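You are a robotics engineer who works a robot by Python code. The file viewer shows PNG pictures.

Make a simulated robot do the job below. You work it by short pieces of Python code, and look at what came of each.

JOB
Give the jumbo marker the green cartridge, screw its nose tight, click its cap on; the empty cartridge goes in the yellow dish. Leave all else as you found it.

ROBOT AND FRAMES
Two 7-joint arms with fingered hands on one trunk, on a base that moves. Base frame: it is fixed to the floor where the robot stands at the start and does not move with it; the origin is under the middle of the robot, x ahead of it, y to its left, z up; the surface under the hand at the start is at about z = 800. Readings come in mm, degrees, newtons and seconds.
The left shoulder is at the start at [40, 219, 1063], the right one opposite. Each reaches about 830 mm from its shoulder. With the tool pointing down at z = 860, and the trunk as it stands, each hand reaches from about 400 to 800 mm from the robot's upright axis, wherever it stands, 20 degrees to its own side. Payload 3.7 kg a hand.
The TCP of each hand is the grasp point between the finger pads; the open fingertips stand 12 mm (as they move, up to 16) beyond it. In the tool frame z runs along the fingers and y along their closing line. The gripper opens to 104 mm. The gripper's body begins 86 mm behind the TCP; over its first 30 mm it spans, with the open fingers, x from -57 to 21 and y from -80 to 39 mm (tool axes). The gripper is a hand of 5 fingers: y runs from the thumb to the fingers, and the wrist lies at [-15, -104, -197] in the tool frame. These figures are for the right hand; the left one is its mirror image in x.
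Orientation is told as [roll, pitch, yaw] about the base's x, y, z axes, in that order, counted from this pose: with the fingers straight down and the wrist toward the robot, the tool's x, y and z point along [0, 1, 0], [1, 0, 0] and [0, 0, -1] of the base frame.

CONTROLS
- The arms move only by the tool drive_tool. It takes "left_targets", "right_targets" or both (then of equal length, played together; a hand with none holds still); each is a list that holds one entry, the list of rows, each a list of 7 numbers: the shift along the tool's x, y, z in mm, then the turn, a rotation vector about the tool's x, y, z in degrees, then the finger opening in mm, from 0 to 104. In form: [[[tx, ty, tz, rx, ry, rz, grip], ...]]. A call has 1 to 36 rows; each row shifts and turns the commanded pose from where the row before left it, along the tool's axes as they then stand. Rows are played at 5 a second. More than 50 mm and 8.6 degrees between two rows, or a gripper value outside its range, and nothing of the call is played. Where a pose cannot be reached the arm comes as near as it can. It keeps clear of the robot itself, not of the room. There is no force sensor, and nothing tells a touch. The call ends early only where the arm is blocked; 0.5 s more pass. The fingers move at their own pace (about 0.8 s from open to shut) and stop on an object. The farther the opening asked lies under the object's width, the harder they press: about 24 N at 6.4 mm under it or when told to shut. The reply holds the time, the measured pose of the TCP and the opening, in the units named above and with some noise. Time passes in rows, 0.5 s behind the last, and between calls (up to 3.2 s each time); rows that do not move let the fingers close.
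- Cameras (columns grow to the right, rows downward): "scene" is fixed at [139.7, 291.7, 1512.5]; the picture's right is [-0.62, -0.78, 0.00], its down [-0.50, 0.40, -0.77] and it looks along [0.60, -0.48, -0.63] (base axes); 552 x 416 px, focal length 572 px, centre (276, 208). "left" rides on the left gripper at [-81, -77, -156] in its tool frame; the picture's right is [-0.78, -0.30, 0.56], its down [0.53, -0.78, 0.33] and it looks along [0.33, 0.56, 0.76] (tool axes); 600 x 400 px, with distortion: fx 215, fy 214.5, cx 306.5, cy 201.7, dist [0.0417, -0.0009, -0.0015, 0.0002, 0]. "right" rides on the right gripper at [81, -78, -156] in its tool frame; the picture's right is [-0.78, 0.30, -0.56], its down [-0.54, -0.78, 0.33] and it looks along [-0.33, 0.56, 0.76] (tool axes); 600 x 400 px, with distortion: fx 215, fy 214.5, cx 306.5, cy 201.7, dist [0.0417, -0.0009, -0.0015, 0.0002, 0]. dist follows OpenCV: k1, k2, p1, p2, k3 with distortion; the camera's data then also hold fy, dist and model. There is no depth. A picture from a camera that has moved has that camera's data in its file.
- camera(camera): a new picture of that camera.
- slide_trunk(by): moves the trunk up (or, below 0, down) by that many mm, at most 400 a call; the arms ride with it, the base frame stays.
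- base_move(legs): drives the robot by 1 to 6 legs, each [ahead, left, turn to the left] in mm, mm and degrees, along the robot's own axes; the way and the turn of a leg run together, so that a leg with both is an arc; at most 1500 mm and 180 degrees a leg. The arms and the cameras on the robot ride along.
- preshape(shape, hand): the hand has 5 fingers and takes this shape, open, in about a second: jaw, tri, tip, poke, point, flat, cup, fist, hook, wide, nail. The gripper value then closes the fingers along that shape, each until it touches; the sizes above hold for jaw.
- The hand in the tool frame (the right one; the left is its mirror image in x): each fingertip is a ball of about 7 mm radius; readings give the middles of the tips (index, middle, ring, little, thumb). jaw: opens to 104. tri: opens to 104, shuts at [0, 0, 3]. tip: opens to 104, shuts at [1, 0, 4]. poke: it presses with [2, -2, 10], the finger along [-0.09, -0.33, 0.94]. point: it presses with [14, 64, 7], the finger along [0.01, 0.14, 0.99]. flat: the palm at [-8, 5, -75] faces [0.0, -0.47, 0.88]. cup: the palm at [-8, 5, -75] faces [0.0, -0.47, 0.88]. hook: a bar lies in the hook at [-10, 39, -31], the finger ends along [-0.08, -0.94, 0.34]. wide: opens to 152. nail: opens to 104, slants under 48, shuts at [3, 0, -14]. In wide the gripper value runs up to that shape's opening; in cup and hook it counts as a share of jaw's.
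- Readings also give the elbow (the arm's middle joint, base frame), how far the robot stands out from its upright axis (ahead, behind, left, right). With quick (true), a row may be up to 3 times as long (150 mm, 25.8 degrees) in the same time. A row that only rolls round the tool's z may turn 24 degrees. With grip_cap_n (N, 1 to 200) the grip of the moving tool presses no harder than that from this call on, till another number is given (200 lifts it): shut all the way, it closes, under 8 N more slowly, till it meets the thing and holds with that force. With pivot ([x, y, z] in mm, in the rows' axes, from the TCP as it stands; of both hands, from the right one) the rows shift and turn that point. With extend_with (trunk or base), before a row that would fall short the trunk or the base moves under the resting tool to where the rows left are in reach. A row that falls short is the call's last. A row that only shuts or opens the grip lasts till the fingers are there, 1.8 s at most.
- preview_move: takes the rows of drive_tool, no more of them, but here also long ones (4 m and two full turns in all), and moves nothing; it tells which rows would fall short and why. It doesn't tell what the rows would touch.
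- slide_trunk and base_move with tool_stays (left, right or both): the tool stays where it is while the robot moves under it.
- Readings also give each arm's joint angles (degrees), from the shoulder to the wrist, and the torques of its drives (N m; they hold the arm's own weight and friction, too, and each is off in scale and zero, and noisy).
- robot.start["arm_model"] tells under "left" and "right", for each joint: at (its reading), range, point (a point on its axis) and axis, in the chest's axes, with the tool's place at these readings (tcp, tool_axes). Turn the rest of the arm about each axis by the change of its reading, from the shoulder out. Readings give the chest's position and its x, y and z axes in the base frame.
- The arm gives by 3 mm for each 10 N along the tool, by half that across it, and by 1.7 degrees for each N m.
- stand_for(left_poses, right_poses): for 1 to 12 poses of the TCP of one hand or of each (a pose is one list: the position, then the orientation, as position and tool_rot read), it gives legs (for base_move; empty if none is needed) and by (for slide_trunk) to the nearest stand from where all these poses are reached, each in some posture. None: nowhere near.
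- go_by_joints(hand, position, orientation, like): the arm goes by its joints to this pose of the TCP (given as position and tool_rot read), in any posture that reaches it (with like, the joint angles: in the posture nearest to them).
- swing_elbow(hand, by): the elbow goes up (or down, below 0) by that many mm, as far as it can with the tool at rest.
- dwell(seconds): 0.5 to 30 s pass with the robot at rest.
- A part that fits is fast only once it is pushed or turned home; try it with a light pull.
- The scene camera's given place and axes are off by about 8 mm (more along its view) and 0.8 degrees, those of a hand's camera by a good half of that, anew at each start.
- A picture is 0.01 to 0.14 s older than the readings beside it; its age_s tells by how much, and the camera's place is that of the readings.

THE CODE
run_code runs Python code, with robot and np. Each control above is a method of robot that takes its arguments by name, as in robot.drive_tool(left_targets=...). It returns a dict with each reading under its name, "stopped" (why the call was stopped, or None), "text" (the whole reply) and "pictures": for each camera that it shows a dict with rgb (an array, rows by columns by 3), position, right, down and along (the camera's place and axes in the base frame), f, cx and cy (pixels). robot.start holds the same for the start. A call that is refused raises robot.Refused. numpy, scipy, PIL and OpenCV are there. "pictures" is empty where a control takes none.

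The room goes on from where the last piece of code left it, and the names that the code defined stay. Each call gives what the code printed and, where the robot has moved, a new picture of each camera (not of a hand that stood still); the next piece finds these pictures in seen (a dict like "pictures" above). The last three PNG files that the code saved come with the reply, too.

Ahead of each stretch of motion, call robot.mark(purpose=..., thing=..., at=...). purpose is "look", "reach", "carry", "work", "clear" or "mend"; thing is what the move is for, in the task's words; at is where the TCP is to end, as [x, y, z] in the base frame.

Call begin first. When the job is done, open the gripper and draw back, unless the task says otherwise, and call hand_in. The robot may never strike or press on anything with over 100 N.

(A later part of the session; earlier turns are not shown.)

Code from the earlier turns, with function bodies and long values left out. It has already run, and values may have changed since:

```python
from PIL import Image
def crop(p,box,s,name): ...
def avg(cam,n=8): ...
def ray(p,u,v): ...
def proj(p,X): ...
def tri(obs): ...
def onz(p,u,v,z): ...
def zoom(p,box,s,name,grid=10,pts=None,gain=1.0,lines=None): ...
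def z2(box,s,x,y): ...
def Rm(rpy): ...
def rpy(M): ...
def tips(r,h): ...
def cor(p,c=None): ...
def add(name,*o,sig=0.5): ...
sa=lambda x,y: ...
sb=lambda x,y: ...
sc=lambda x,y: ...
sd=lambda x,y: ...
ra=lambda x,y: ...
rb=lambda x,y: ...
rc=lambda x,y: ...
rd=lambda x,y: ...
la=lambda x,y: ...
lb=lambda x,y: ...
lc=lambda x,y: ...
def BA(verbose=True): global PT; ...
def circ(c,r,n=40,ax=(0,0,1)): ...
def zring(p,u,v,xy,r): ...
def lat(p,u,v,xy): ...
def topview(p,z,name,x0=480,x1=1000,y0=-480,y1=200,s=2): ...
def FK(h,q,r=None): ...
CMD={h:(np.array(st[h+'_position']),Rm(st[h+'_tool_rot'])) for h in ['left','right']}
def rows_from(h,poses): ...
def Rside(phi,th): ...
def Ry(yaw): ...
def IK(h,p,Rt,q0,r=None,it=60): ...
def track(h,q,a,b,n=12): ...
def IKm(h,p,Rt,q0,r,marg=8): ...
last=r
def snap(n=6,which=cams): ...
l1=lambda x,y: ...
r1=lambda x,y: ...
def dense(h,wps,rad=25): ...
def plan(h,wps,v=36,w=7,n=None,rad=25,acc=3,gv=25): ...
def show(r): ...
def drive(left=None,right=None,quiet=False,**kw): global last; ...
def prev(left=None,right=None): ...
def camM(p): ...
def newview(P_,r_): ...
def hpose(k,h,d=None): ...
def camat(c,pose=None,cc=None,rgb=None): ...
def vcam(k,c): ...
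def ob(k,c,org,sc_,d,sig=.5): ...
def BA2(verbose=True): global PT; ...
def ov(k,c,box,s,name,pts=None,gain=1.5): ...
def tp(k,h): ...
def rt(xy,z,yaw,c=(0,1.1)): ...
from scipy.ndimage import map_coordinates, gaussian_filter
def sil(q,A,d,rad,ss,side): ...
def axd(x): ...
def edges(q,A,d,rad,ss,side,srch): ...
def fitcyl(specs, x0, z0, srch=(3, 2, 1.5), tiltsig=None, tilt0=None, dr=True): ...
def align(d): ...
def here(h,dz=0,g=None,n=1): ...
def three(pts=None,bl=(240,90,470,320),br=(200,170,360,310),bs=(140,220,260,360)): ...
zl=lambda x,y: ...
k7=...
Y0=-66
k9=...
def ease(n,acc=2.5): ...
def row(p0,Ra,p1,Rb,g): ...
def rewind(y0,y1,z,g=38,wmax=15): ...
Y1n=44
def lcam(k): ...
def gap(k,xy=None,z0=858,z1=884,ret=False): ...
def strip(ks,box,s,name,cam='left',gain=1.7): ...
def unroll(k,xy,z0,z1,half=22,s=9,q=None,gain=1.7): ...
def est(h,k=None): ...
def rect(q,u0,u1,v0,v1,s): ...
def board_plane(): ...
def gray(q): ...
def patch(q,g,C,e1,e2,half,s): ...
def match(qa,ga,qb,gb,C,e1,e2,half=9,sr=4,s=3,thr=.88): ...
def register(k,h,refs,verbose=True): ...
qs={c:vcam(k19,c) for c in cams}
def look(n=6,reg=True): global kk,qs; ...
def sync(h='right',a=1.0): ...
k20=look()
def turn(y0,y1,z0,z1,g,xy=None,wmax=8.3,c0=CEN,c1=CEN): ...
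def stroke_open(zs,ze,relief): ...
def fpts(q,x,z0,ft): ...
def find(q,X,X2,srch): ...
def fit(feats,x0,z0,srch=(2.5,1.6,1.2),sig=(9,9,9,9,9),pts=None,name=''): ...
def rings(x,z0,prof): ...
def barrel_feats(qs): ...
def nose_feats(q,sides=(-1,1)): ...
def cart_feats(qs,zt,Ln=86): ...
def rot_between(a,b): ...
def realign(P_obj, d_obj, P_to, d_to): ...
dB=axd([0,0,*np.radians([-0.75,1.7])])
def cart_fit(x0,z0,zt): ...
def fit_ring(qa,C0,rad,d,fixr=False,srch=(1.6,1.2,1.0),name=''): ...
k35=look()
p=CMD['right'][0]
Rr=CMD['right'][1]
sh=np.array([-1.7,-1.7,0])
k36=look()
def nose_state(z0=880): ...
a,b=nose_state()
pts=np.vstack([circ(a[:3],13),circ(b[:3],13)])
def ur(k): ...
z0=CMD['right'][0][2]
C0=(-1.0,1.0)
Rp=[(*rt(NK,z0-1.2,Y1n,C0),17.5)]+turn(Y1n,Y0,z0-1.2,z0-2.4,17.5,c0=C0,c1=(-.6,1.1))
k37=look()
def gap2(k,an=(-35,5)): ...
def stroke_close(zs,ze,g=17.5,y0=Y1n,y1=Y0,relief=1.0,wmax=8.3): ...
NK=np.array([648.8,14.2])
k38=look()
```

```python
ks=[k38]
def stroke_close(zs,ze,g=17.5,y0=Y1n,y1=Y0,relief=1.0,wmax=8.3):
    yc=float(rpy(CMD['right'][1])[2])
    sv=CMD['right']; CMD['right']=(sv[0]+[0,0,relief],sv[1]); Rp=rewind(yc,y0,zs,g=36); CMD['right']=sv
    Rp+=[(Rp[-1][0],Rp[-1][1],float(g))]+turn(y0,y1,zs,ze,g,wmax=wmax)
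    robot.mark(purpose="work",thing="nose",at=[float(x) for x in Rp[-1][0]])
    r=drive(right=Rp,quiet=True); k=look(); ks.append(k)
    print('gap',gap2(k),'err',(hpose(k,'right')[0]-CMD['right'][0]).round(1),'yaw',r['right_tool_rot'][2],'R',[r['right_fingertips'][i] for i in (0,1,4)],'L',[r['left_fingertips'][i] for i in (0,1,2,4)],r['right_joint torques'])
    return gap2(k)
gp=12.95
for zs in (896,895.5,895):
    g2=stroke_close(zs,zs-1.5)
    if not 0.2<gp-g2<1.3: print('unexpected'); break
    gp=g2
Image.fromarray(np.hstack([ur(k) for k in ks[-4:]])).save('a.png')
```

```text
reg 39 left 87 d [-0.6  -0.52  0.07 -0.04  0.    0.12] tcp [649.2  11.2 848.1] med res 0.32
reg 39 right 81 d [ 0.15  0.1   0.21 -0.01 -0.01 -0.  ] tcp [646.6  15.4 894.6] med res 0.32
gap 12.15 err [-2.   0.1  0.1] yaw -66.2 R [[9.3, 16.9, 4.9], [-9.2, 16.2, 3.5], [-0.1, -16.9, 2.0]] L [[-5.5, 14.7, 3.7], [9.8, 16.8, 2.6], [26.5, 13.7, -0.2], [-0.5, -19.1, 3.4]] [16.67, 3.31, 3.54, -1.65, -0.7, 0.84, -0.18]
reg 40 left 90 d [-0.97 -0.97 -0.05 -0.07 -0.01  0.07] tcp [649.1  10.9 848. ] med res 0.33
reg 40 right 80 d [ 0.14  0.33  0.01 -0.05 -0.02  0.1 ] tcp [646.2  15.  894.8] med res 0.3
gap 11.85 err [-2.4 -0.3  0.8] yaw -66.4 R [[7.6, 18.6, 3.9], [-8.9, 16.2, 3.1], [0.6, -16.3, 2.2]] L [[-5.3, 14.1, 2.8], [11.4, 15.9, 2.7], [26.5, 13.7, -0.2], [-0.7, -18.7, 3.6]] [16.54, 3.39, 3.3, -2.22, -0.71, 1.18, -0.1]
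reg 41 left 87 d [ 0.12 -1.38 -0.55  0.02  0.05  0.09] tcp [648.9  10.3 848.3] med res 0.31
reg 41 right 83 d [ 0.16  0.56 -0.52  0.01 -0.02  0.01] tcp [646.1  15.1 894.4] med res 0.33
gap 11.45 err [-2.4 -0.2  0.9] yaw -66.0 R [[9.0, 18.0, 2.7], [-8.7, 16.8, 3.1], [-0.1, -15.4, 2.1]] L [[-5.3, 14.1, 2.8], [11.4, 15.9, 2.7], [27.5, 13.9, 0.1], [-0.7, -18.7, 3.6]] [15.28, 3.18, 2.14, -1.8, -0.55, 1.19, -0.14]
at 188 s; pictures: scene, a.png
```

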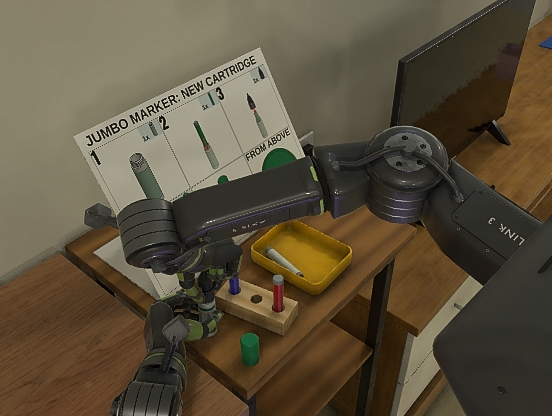

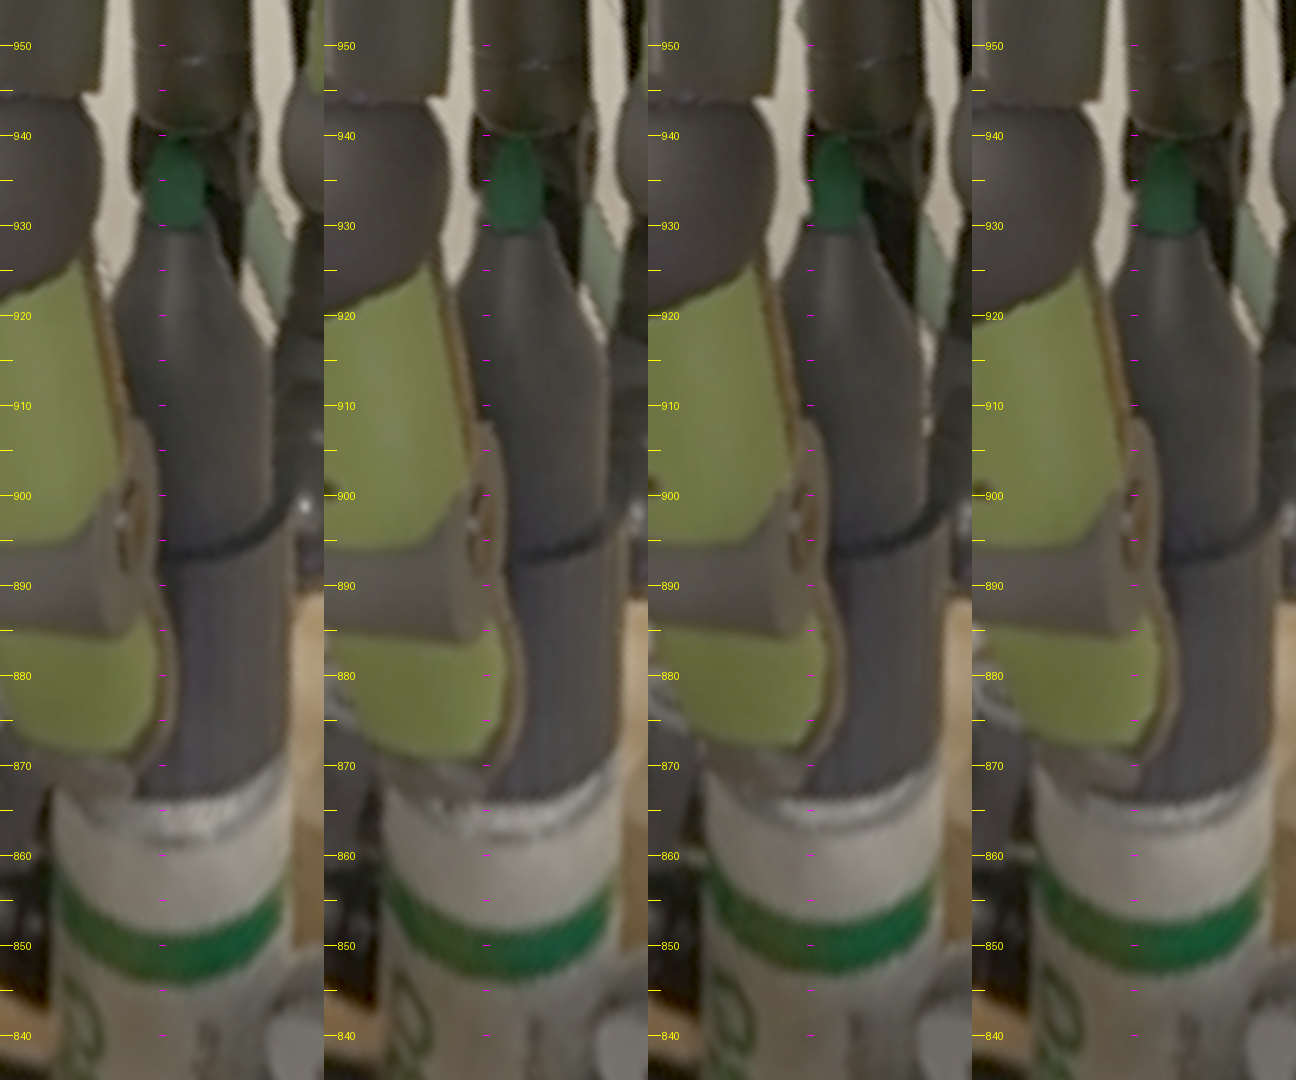

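```python
sync(a=.8)
NK=np.array([649.0,14.6])
gp=11.45
for zs in (895,895,894.5):
    g2=stroke_close(zs,zs-1.2)
    if not -0.1<gp-g2<2.5: print('unexpected'); break
    gp=g2
Image.fromarray(np.hstack([ur(k) for k in ks[-4:]])).save('a.png')
ov(kk,'right',(240,200,360,290),8,'b.png')
```

```text
sync right [646.1  15.1 894.4] was off by [-2.4 -0.2  0.9]
reg 42 left 86 d [-0.08 -0.55 -0.4  -0.08  0.01  0.12] tcp [649.2  11.3 847.9] med res 0.36
reg 42 right 82 d [ 0.22 -0.01  0.    0.03 -0.01  0.02] tcp [646.9  15.5 894.3] med res 0.31
gap 10.8 err [-1.9 -0.2  0.5] yaw -66.1 R [[7.9, 18.2, 3.7], [-9.9, 14.5, 3.5], [-0.2, -16.6, 2.5]] L [[-6.0, 15.4, 3.8], [10.5, 17.3, 3.5], [27.3, 13.8, -0.5], [0.3, -17.0, 2.9]] [15.11, 2.57, 2.37, -1.5, -0.54, 0.38, -0.1]
reg 43 left 80 d [-0.29 -0.66 -0.47 -0.02 -0.    0.09] tcp [649.3  11.8 848.2] med res 0.23
reg 43 right 79 d [ 0.68 -0.45 -0.32 -0.01 -0.03  0.02] tcp [646.6  14.5 892.7] med res 0.36
gap 20.55 err [-2.1 -1.2 -1.1] yaw -66.1 R [[9.1, 15.4, 3.9], [-9.1, 15.8, 3.9], [-0.3, -20.0, 3.2]] L [[-5.8, 11.9, 4.0], [11.2, 15.8, 4.9], [27.3, 13.8, -0.5], [-0.2, -15.6, 3.8]] [16.3, 2.44, 4.25, -1.74, -0.74, 0.24, -0.16]
unexpected
at 204 s; pictures: scene, a.png, b.png
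```

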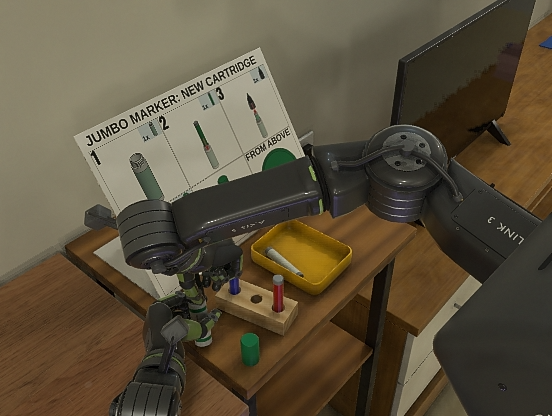

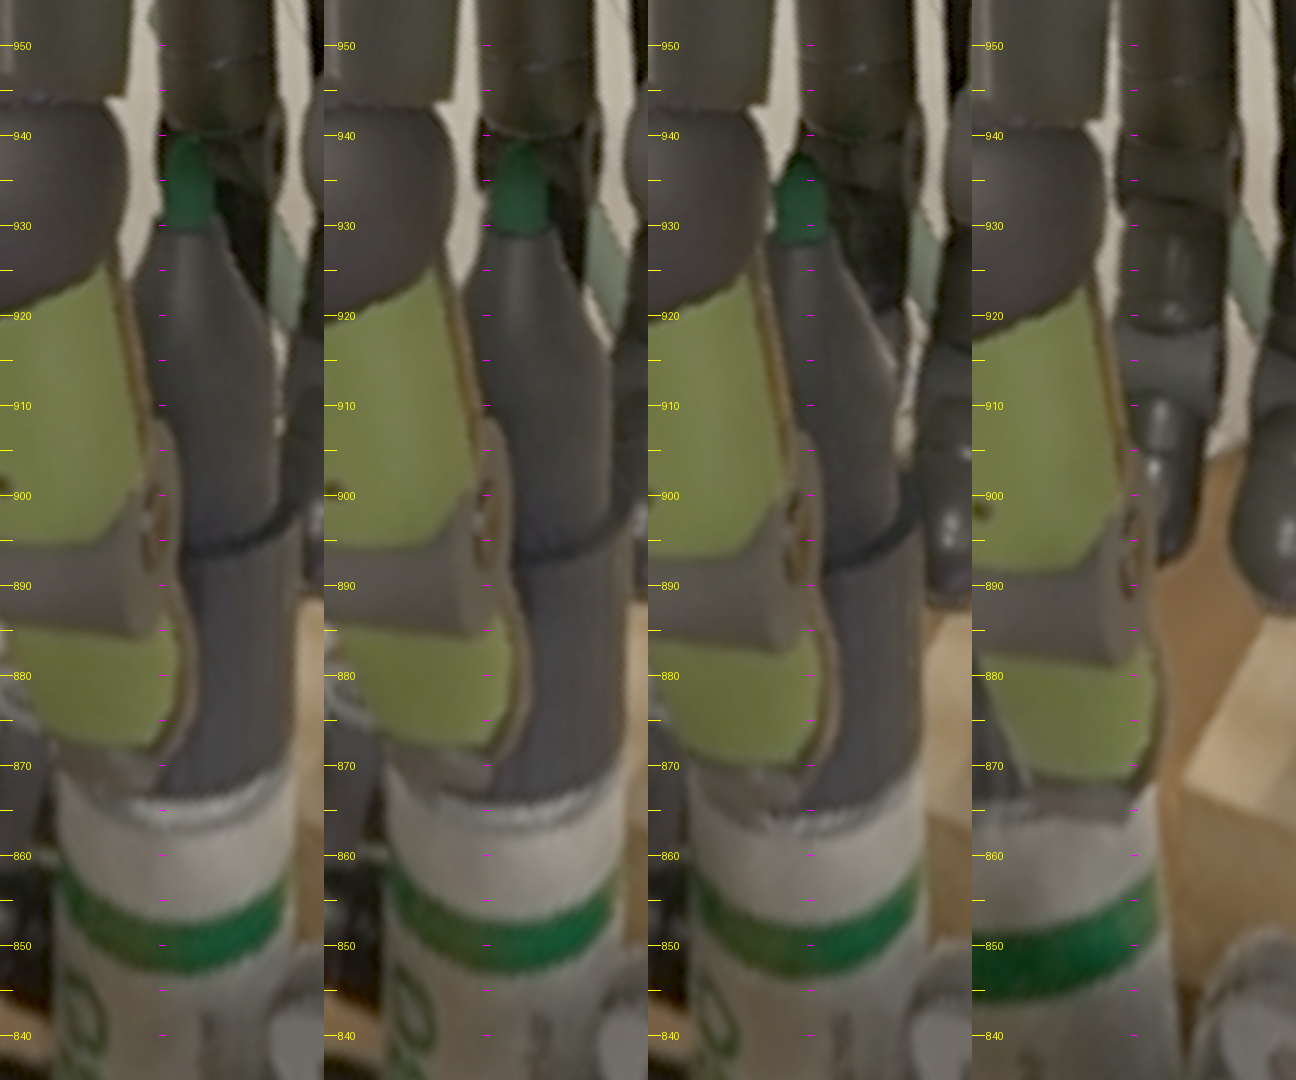

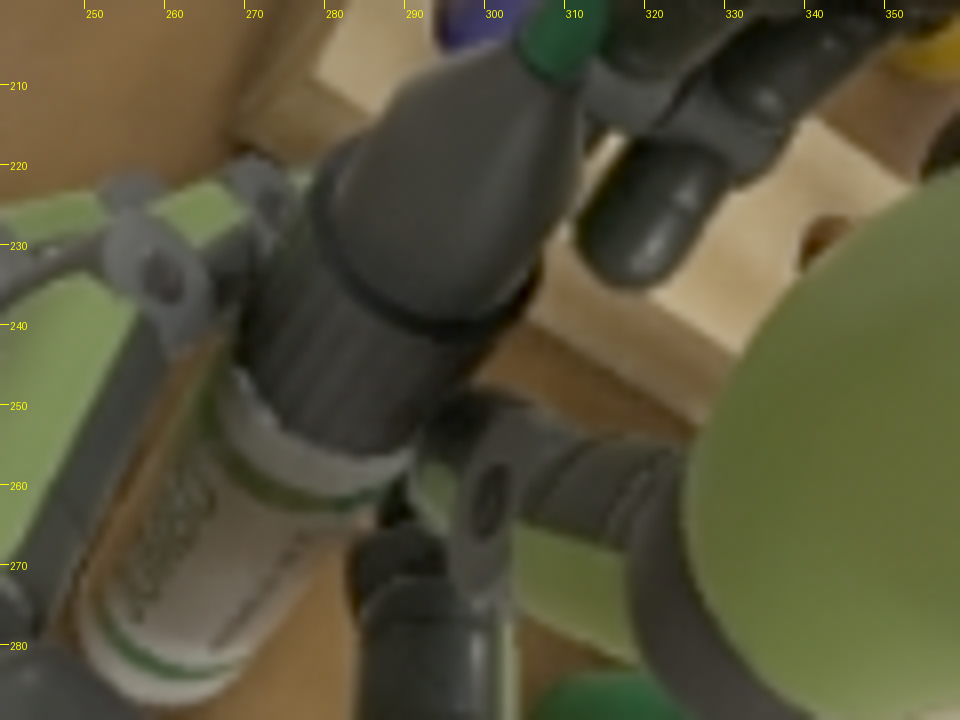

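```python
show(last)
ov(kk,'left',(200,110,420,330),6,'a.png',gain=1.8); ov(kk,'right',(180,150,380,350),6,'b.png',gain=1.8); ov(kk,'scene',(140,240,260,370),9,'c.png',gain=1.8)
```

```text
left [649.9, 12.0, 847.4] [-66.3, -4.0, 9.4] w 15.4 | err [ 0.7  2.1 -0.3] [-0.1  0.3 -0.2]
   tips [[-5.8, 11.9, 4.0], [11.2, 15.8, 4.9], [27.3, 13.8, -0.5], [42.1, 10.9, -11.8], [-0.2, -15.6, 3.8]] 
   q [29.9, 21.5, -38.5, 103.8, 30.6, -38.6, 78.2] elbow [305.2, 362.3, 810.4] tq [11.65, -1.53, 4.24, 5.97, -0.03, 1.41, -0.18]
right [645.6, 14.0, 892.2] [-0.2, 0.1, -66.1] w 18.1 | err [-3.1 -1.7 -1.6] [ 0.   0.2 -0.1]
   tips [[9.1, 15.4, 3.9], [-9.1, 15.8, 3.9], [-25.4, -7.2, -55.8], [-36.0, -7.7, -62.4], [-0.3, -20.0, 3.2]] 
   q [103.8, -0.9, -106.1, 68.1, -98.5, 105.3, -49.7] elbow [451.0, -156.0, 1135.1] tq [16.3, 2.44, 4.25, -1.74, -0.74, 0.24, -0.16]
t 202.9 chest [104.4, 41.3, 1063.4] stopped: None
at 204 s; pictures: a.png, b.png, c.png
```

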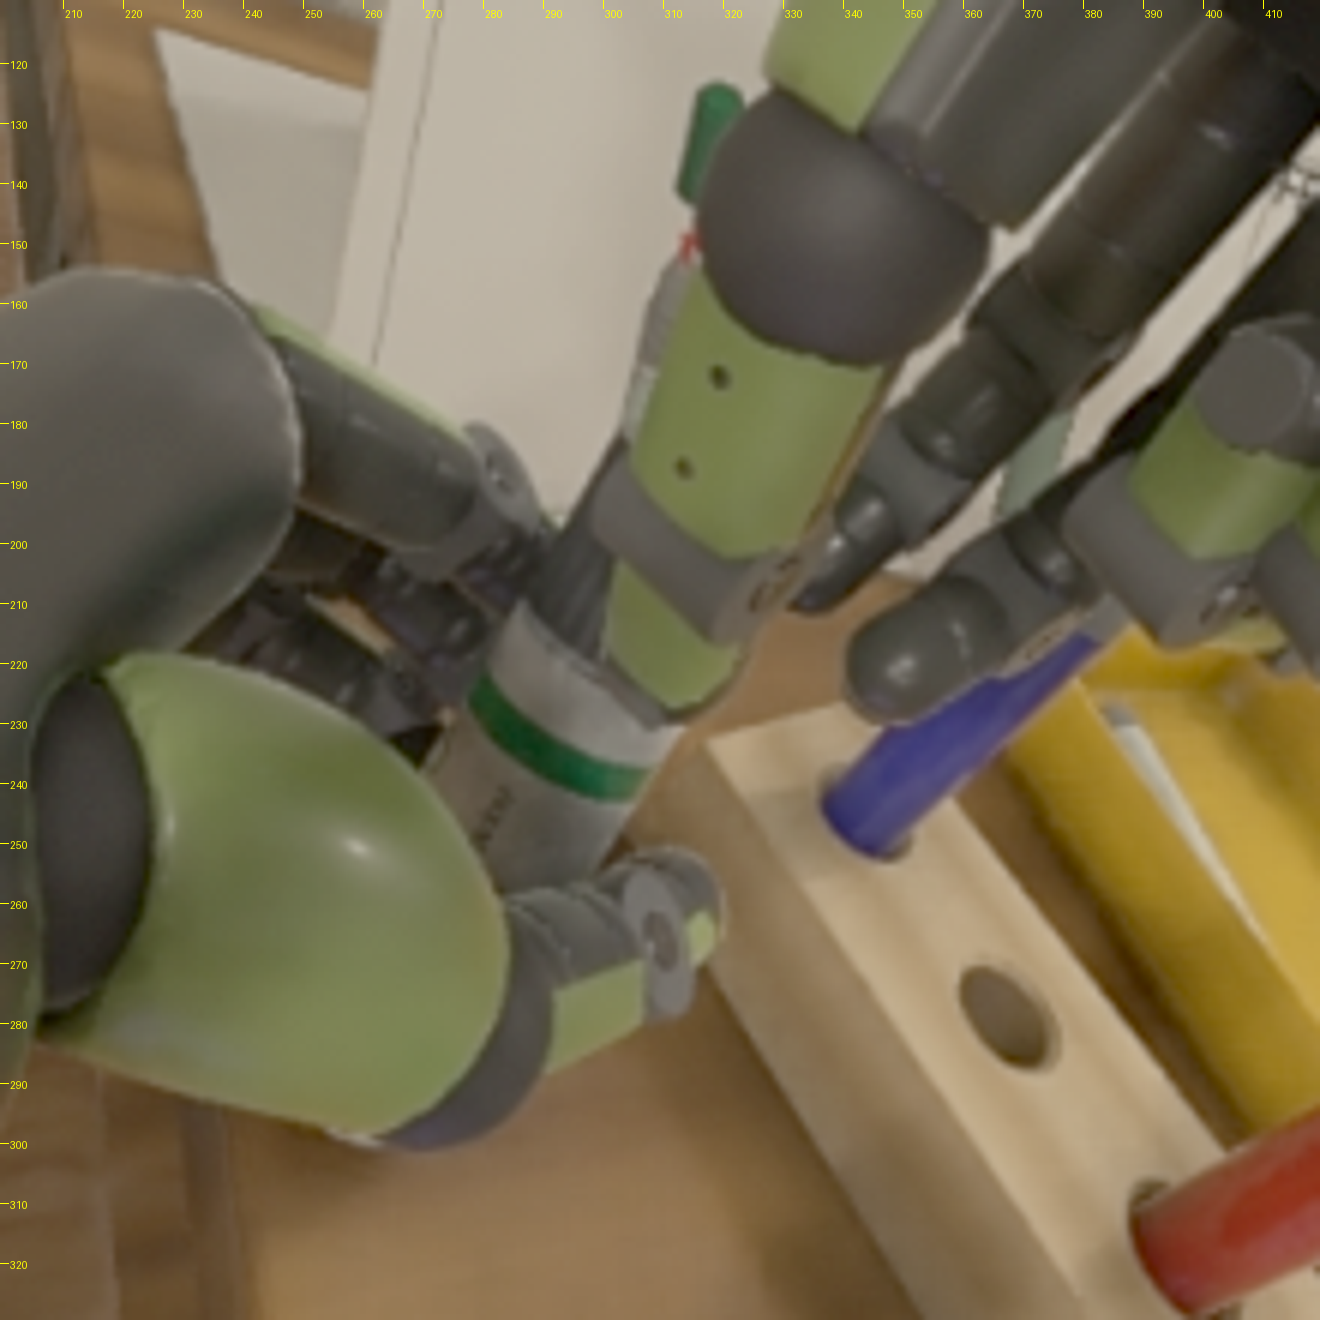

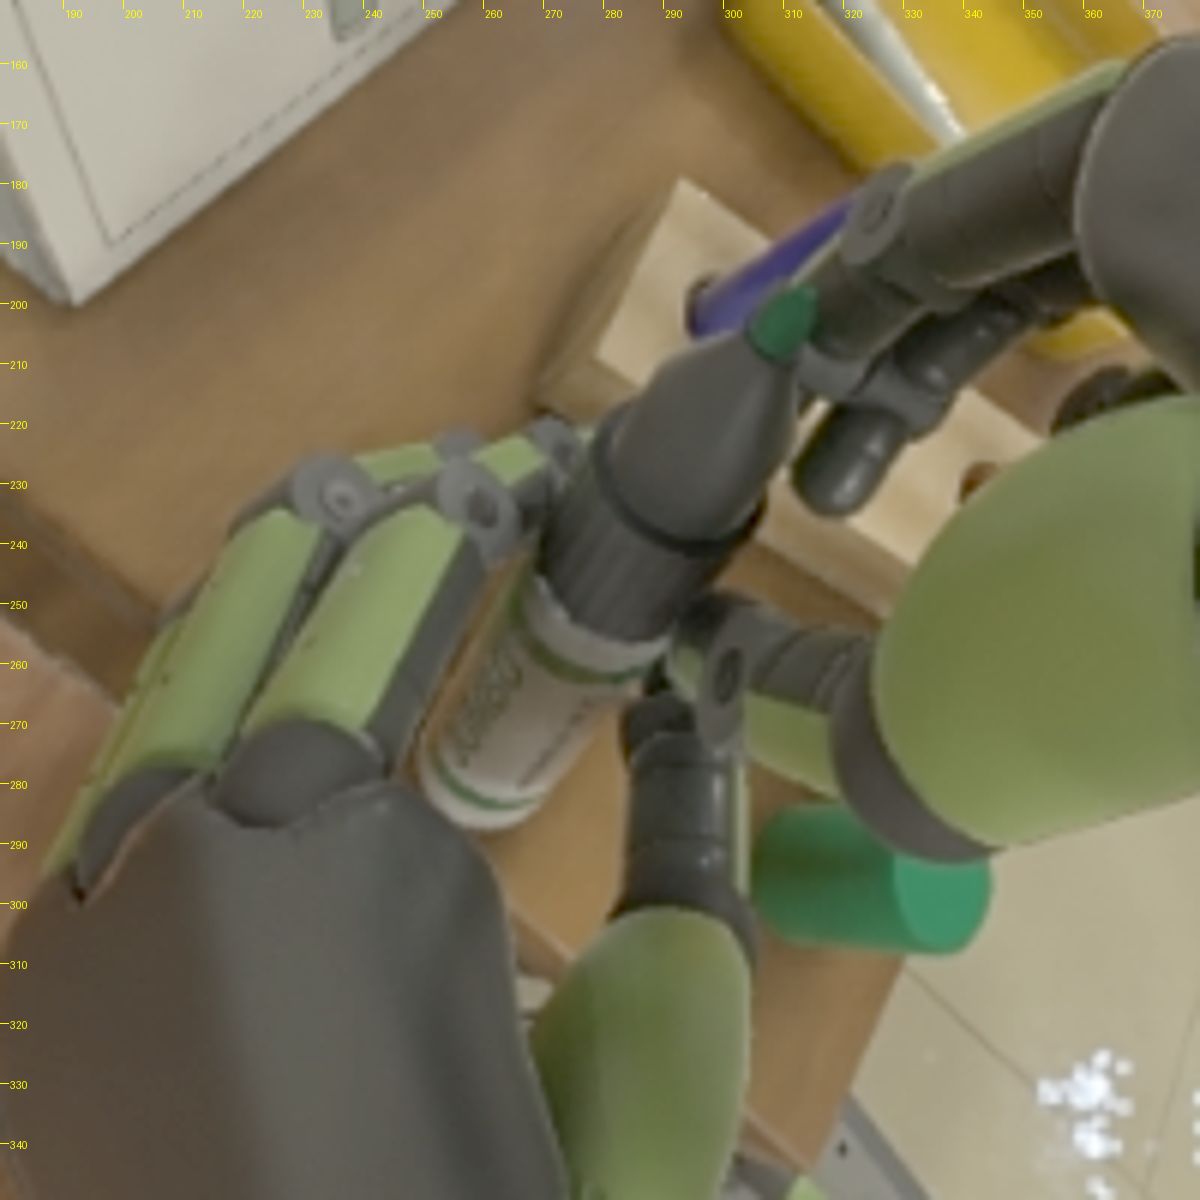

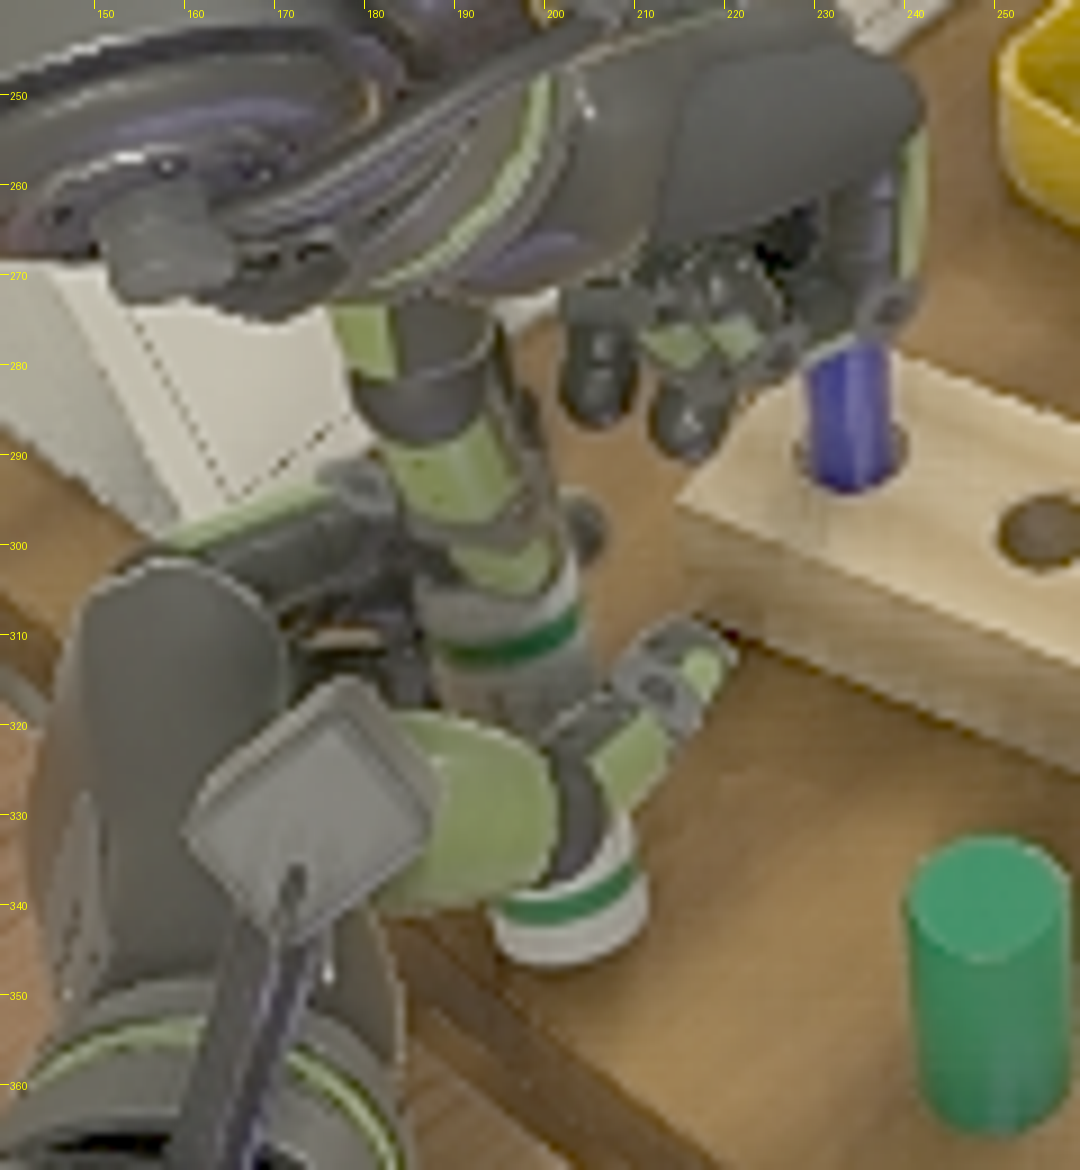

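```python
import inspect
look()
print(kk)
three()
```

```text
reg 44 left 80 d [-0.29 -0.66 -0.47 -0.02 -0.    0.09] tcp [649.3  11.8 848.2] med res 0.23
reg 44 right 79 d [ 0.68 -0.45 -0.33 -0.01 -0.03  0.02] tcp [646.6  14.5 892.6] med res 0.33
44
at 204 s; pictures: a.png, b.png, c.png
```

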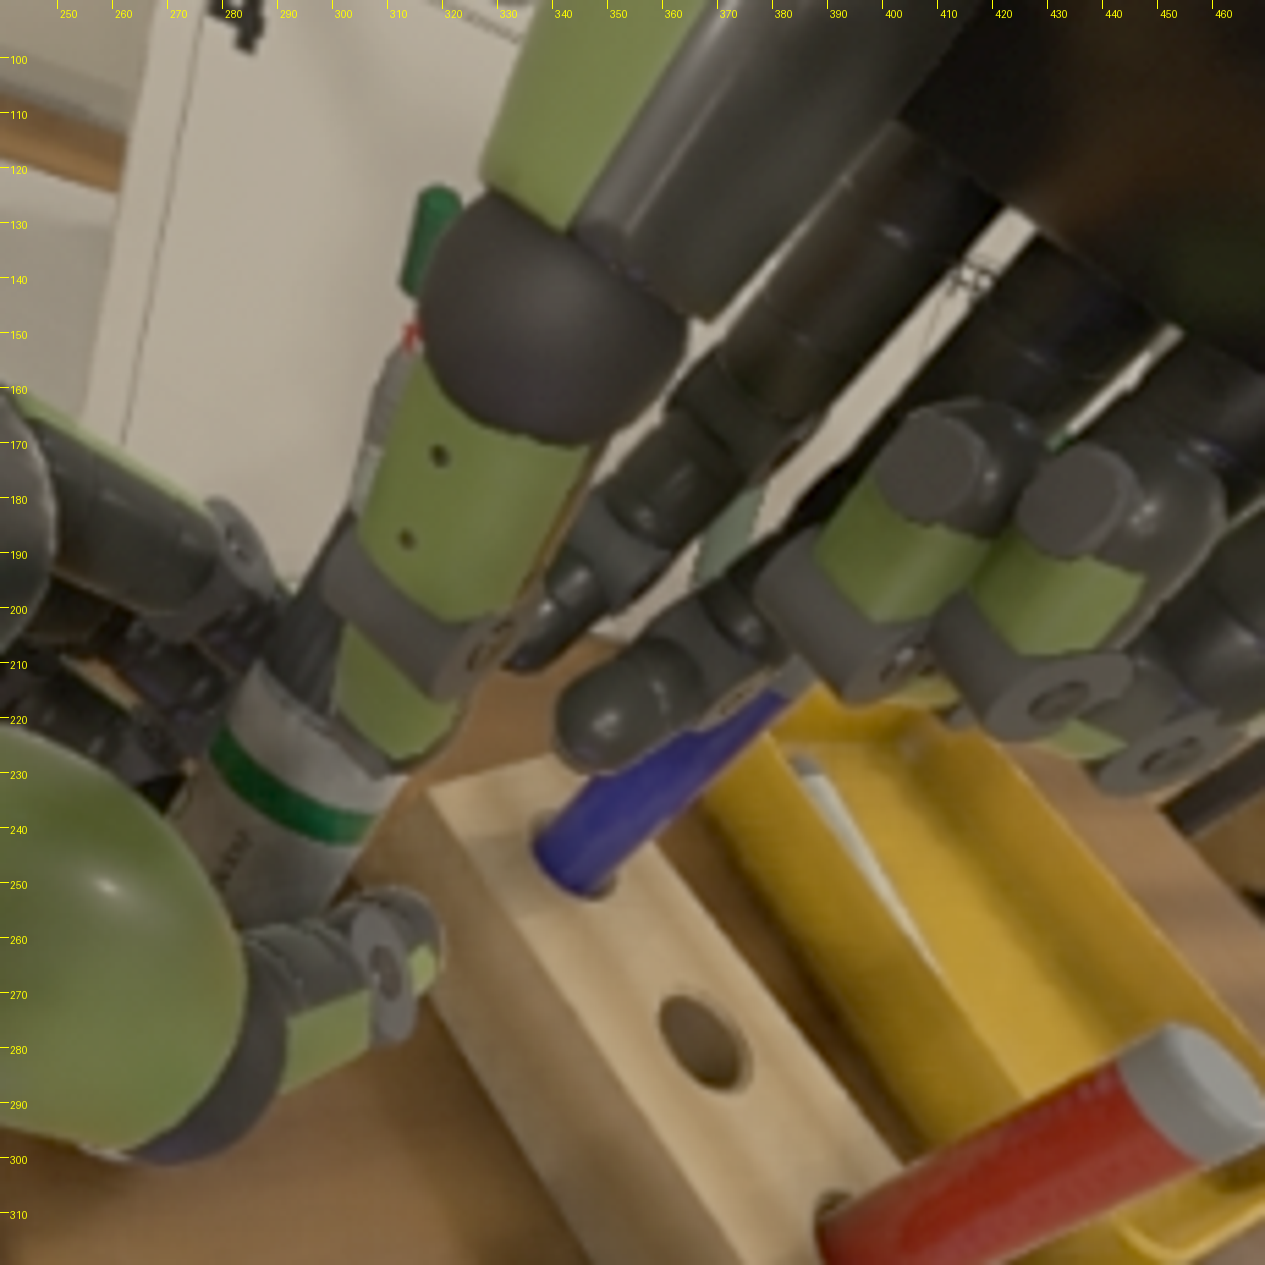

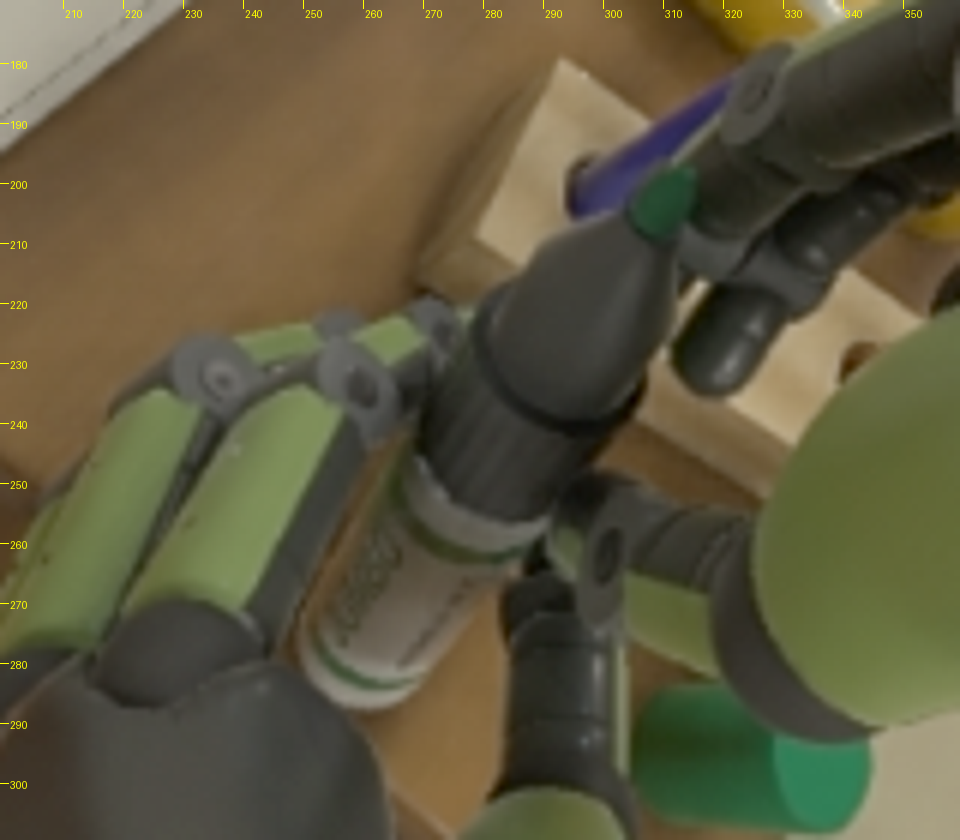

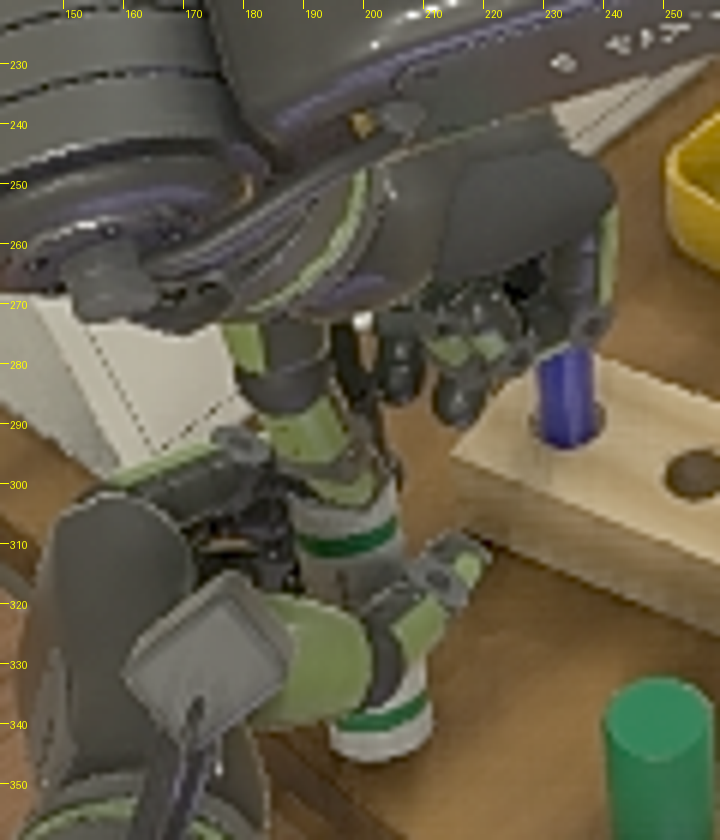

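```python
nib,res=tri([(qs['left'],*z2((240,90),5.5,438,200)),(qs['right'],*z2((200,170),6,675,185))]);print(nib,res)
foot,res=tri([(qs['scene'],*z2((140,220),6,381,727)),(qs['right'],*z2((200,170),6,362,660))]);print(foot,res)
print(np.linalg.norm(nib-foot),(nib-foot)/np.linalg.norm(nib-foot))
print('L',tp(kk,'left').round(1)); print('R',tp(kk,'right').round(1))
print(hpose(kk,'left'),hpose(kk,'right'))
print(last['text'])
```

```text
[677.   33.7 938.1] [7.4, 7.4]
[629.5  38.6 809.3] [1.7, 1.7]
137.36702661119233 [ 0.34578895 -0.03567086  0.93763404]
L [[661.7   7.7 852.7]
 [665.7  14.5 837.1]
 [662.7  25.6 824.5]
 [657.8  41.3 815.3]
 [634.6   5.7 845.8]]
R [[661.1   4.1 888.7]
 [644.7  -3.7 888.8]
 [620.7  10.7 948.6]
 [610.8   6.9 955.2]
 [638.2  32.6 889.5]]
(array([649.26497071,  11.75054889, 848.21356024]), array([[-0.00191235,  0.98395381,  0.17841314],
       [ 0.40778746,  0.16367247, -0.89828766],
       [-0.91307488,  0.0710368 , -0.40155702]])) (array([646.60243576,  14.47922919, 892.64772226]), array([[ 0.91408179,  0.40550854, -0.0041597 ],
       [ 0.40551291, -0.91408929,  0.00023147],
       [-0.00370848, -0.00189839, -0.99999132]]))
time: 202.9
left_position: [649.9, 12.0, 847.4]
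left_tool_rot: [-66.3, -4.0, 9.4]
left_width: 15.4
left_shape: jaw
left_fingertips: [[-5.8, 11.9, 4.0], [11.2, 15.8, 4.9], [27.3, 13.8, -0.5], [42.1, 10.9, -11.8], [-0.2, -15.6, 3.8]]
left_joint angles: [29.9, 21.5, -38.5, 103.8, 30.6, -38.6, 78.2]
left_joint torques: [11.65, -1.53, 4.24, 5.97, -0.03, 1.41, -0.18]
left_elbow: [305.2, 362.3, 810.4]
right_position: [645.6, 14.0, 892.2]
right_tool_rot: [-0.2, 0.1, -66.1]
right_width: 18.1
right_shape: tri
right_fingertips: [[9.1, 15.4, 3.9], [-9.1, 15.8, 3.9], [-25.4, -7.2, -55.8], [-36.0, -7.7, -62.4], [-0.3, -20.0, 3.2]]
right_joint angles: [103.8, -0.9, -106.1, 68.1, -98.5, 105.3, -49.7]
right_joint torques: [16.3, 2.44, 4.25, -1.74, -0.74, 0.24, -0.16]
right_elbow: [451.0, -156.0, 1135.1]
right joints allow a turn about the tool's z of: [40.0, -110.0]
trunk travel left (down, up): [-300.0, 171.0]
robot x, y, heading: [104.1, 36.6, 0.2]
stands out: [596.0, 398.0, 397.0, 276.0]
chest position: [104.4, 41.3, 1063.4]
chest axes: [[1.0, 0.0024, -0.0021], [-0.0024, 1.0, -0.0008], [0.0021, 0.0008, 1.0]]
at 204 s; pictures: none, as the robot has not moved
```

```python
for c,uv in (('left',z2((240,90),5.5,438,200)),('right',z2((200,170),6,675,185))):
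    o,d=ray(qs[c],*uv); print(c,uv,o.round(1),d.round(3),[(o+d*(z-o[2])/d[2]).round(1) for z in (930,935,940)])
for c,uv in (('scene',z2((140,220),6,381,727)),('right',z2((200,170),6,362,660))):
    o,d=ray(qs[c],*uv); print(c,uv,o.round(1),d.round(3),[(o+d*(z-o[2])/d[2]).round(1) for z in (802,805,810)])
Image.fromarray(qs['left']['rgb']).resize((1200,800)).save('a.png'); Image.fromarray(qs['right']['rgb']).resize((1200,800)).save('b.png')
ov(kk,'scene',(120,240,280,400),7,'c.png')
```

```text
left (319.1363636363636, 125.86363636363637) [550.7  99.5 975.5] [ 0.865 -0.41  -0.288] [array([687.6,  34.6, 930. ]), array([672.5,  41.7, 935. ]), array([657.5,  48.9, 940. ])]
right (312.0, 200.33333333333334) [ 689.5  118.1 1046.2] [-0.098 -0.654 -0.75 ] [array([674.4,  16.9, 930. ]), array([675. ,  21.3, 935. ]), array([675.7,  25.7, 940. ])]
scene (203.0, 340.6666666666667) [ 128.4  291.4 1515.4] [ 0.555 -0.282 -0.782] [array([635. ,  34.1, 802. ]), array([632.9,  35.2, 805. ]), array([629.3,  37. , 810. ])]
right (259.8333333333333, 279.5) [ 689.5  118.1 1046.2] [-0.233 -0.303 -0.924] [array([627.9,  38. , 802. ]), array([628.6,  39. , 805. ]), array([629.9,  40.7, 810. ])]
at 204 s; pictures: a.png, b.png, c.png
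```

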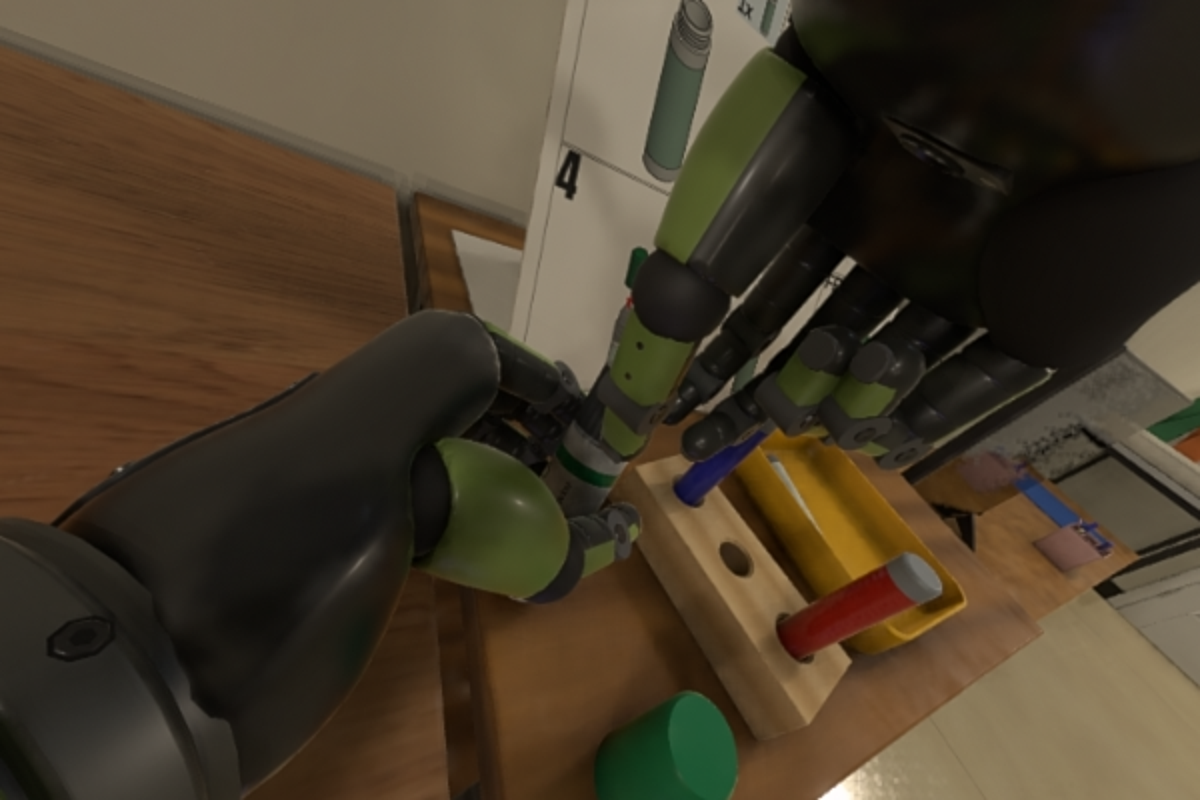

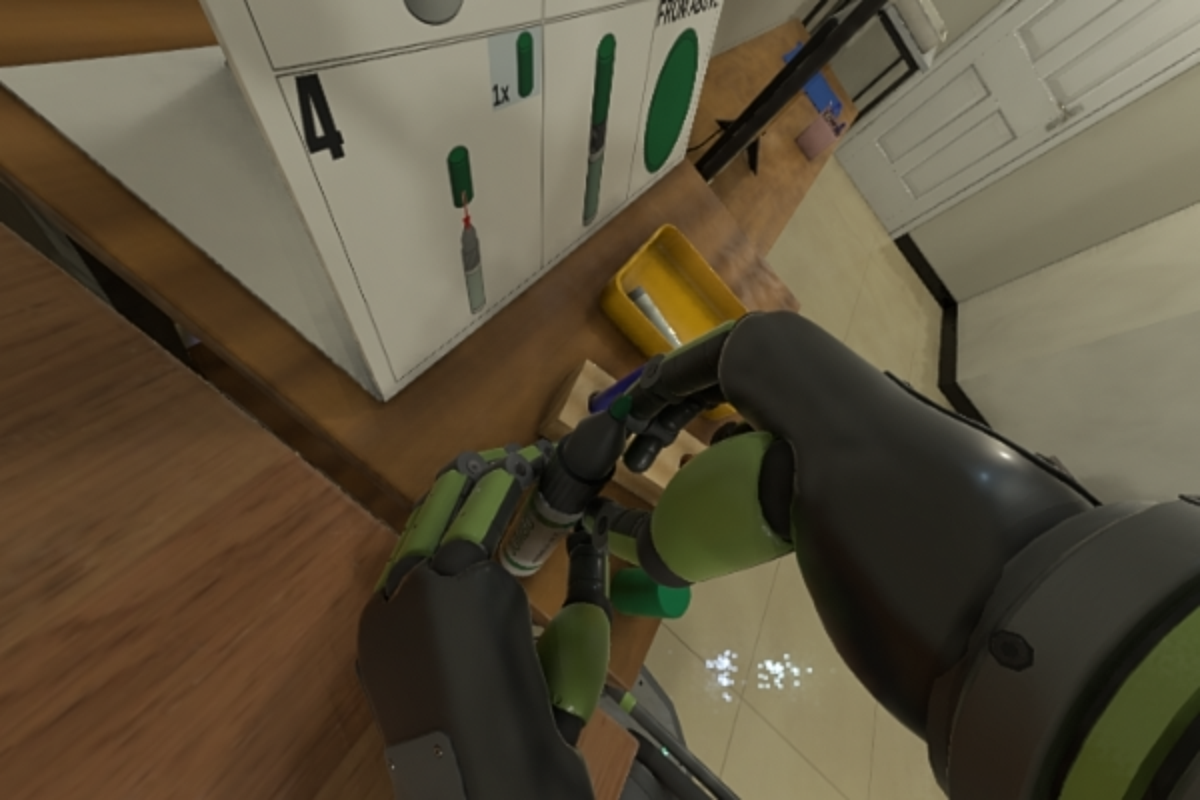

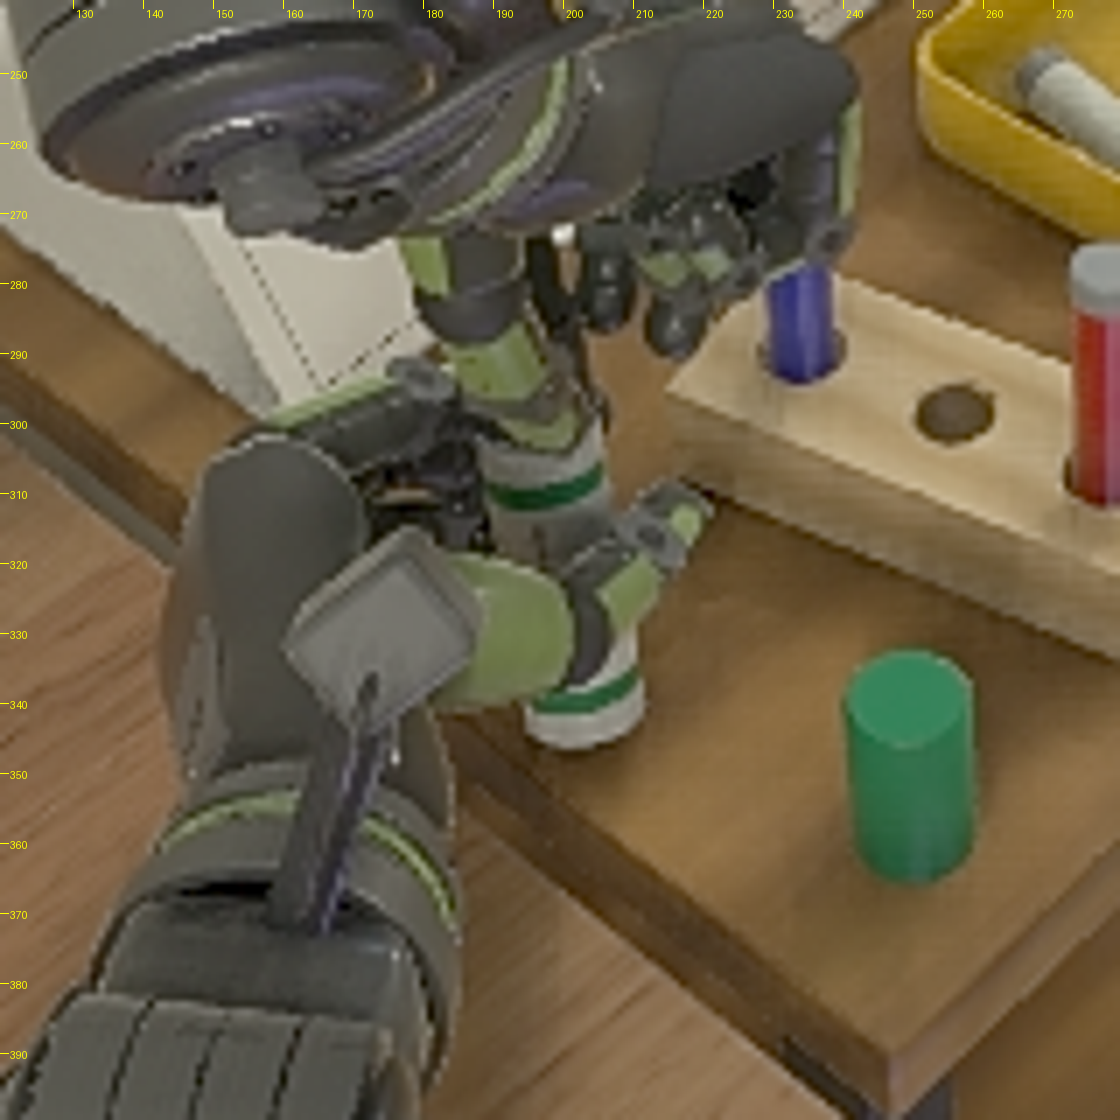

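```python
PROF=[(801.5,13),(860.3,13),(864.6,13),(873,13),(898.5,13),(912.5,10.5),(928.5,4),(937,1)]
ft=np.array([630.5,37,807]); nb=np.array([674.7,19,932]); d=(nb-ft)/np.linalg.norm(nb-ft)
z0=862; A=ft+d*(z0-801.5)
x0=np.array([A[0]-d[0]/d[2]*(A[2]-z0),A[1]-d[1]/d[2]*(A[2]-z0),d[0]/d[2],d[1]/d[2],(A[2]-z0)/d[2]]); print(x0)
Lq,Rq,Sq=qs['left'],qs['right'],qs['scene']
F=[(Lq,('ring',13,864.6,-60,60)),(Lq,('ring',13,860.3,-60,60)),(Lq,('sil',13,856,872,1)),(Lq,('sil',13,856,872,-1)),
   (Sq,('ring',13,801.5,-70,70)),(Sq,('sil',13,858,872,1)),(Sq,('sil',13,850,868,-1)),(Sq,('ring',13,864.6,-55,55)),(Sq,('ring',13,860.3,-55,55)),(Sq,('sil',13,803,815,1)),(Sq,('sil',13,803,812,-1)),
   (Rq,('ring',13,801.5,-70,70)),(Rq,('sil',13,803,850,1)),(Rq,('sil',13,803,850,-1)),(Rq,('ring',13,864.6,-55,55)),(Rq,('ring',13,860.3,-55,55)),(Rq,('sil',10.4,904,911,-1)),(Rq,('sil',10.4,904,911,1))]
three(rings(x0,z0,PROF),bl=(250,170,350,290),br=(230,185,330,300),bs=(170,270,230,355))
```

```text
[649.948       29.08         0.3536      -0.144        1.62767115]
at 204 s; pictures: a.png, b.png, c.png
```

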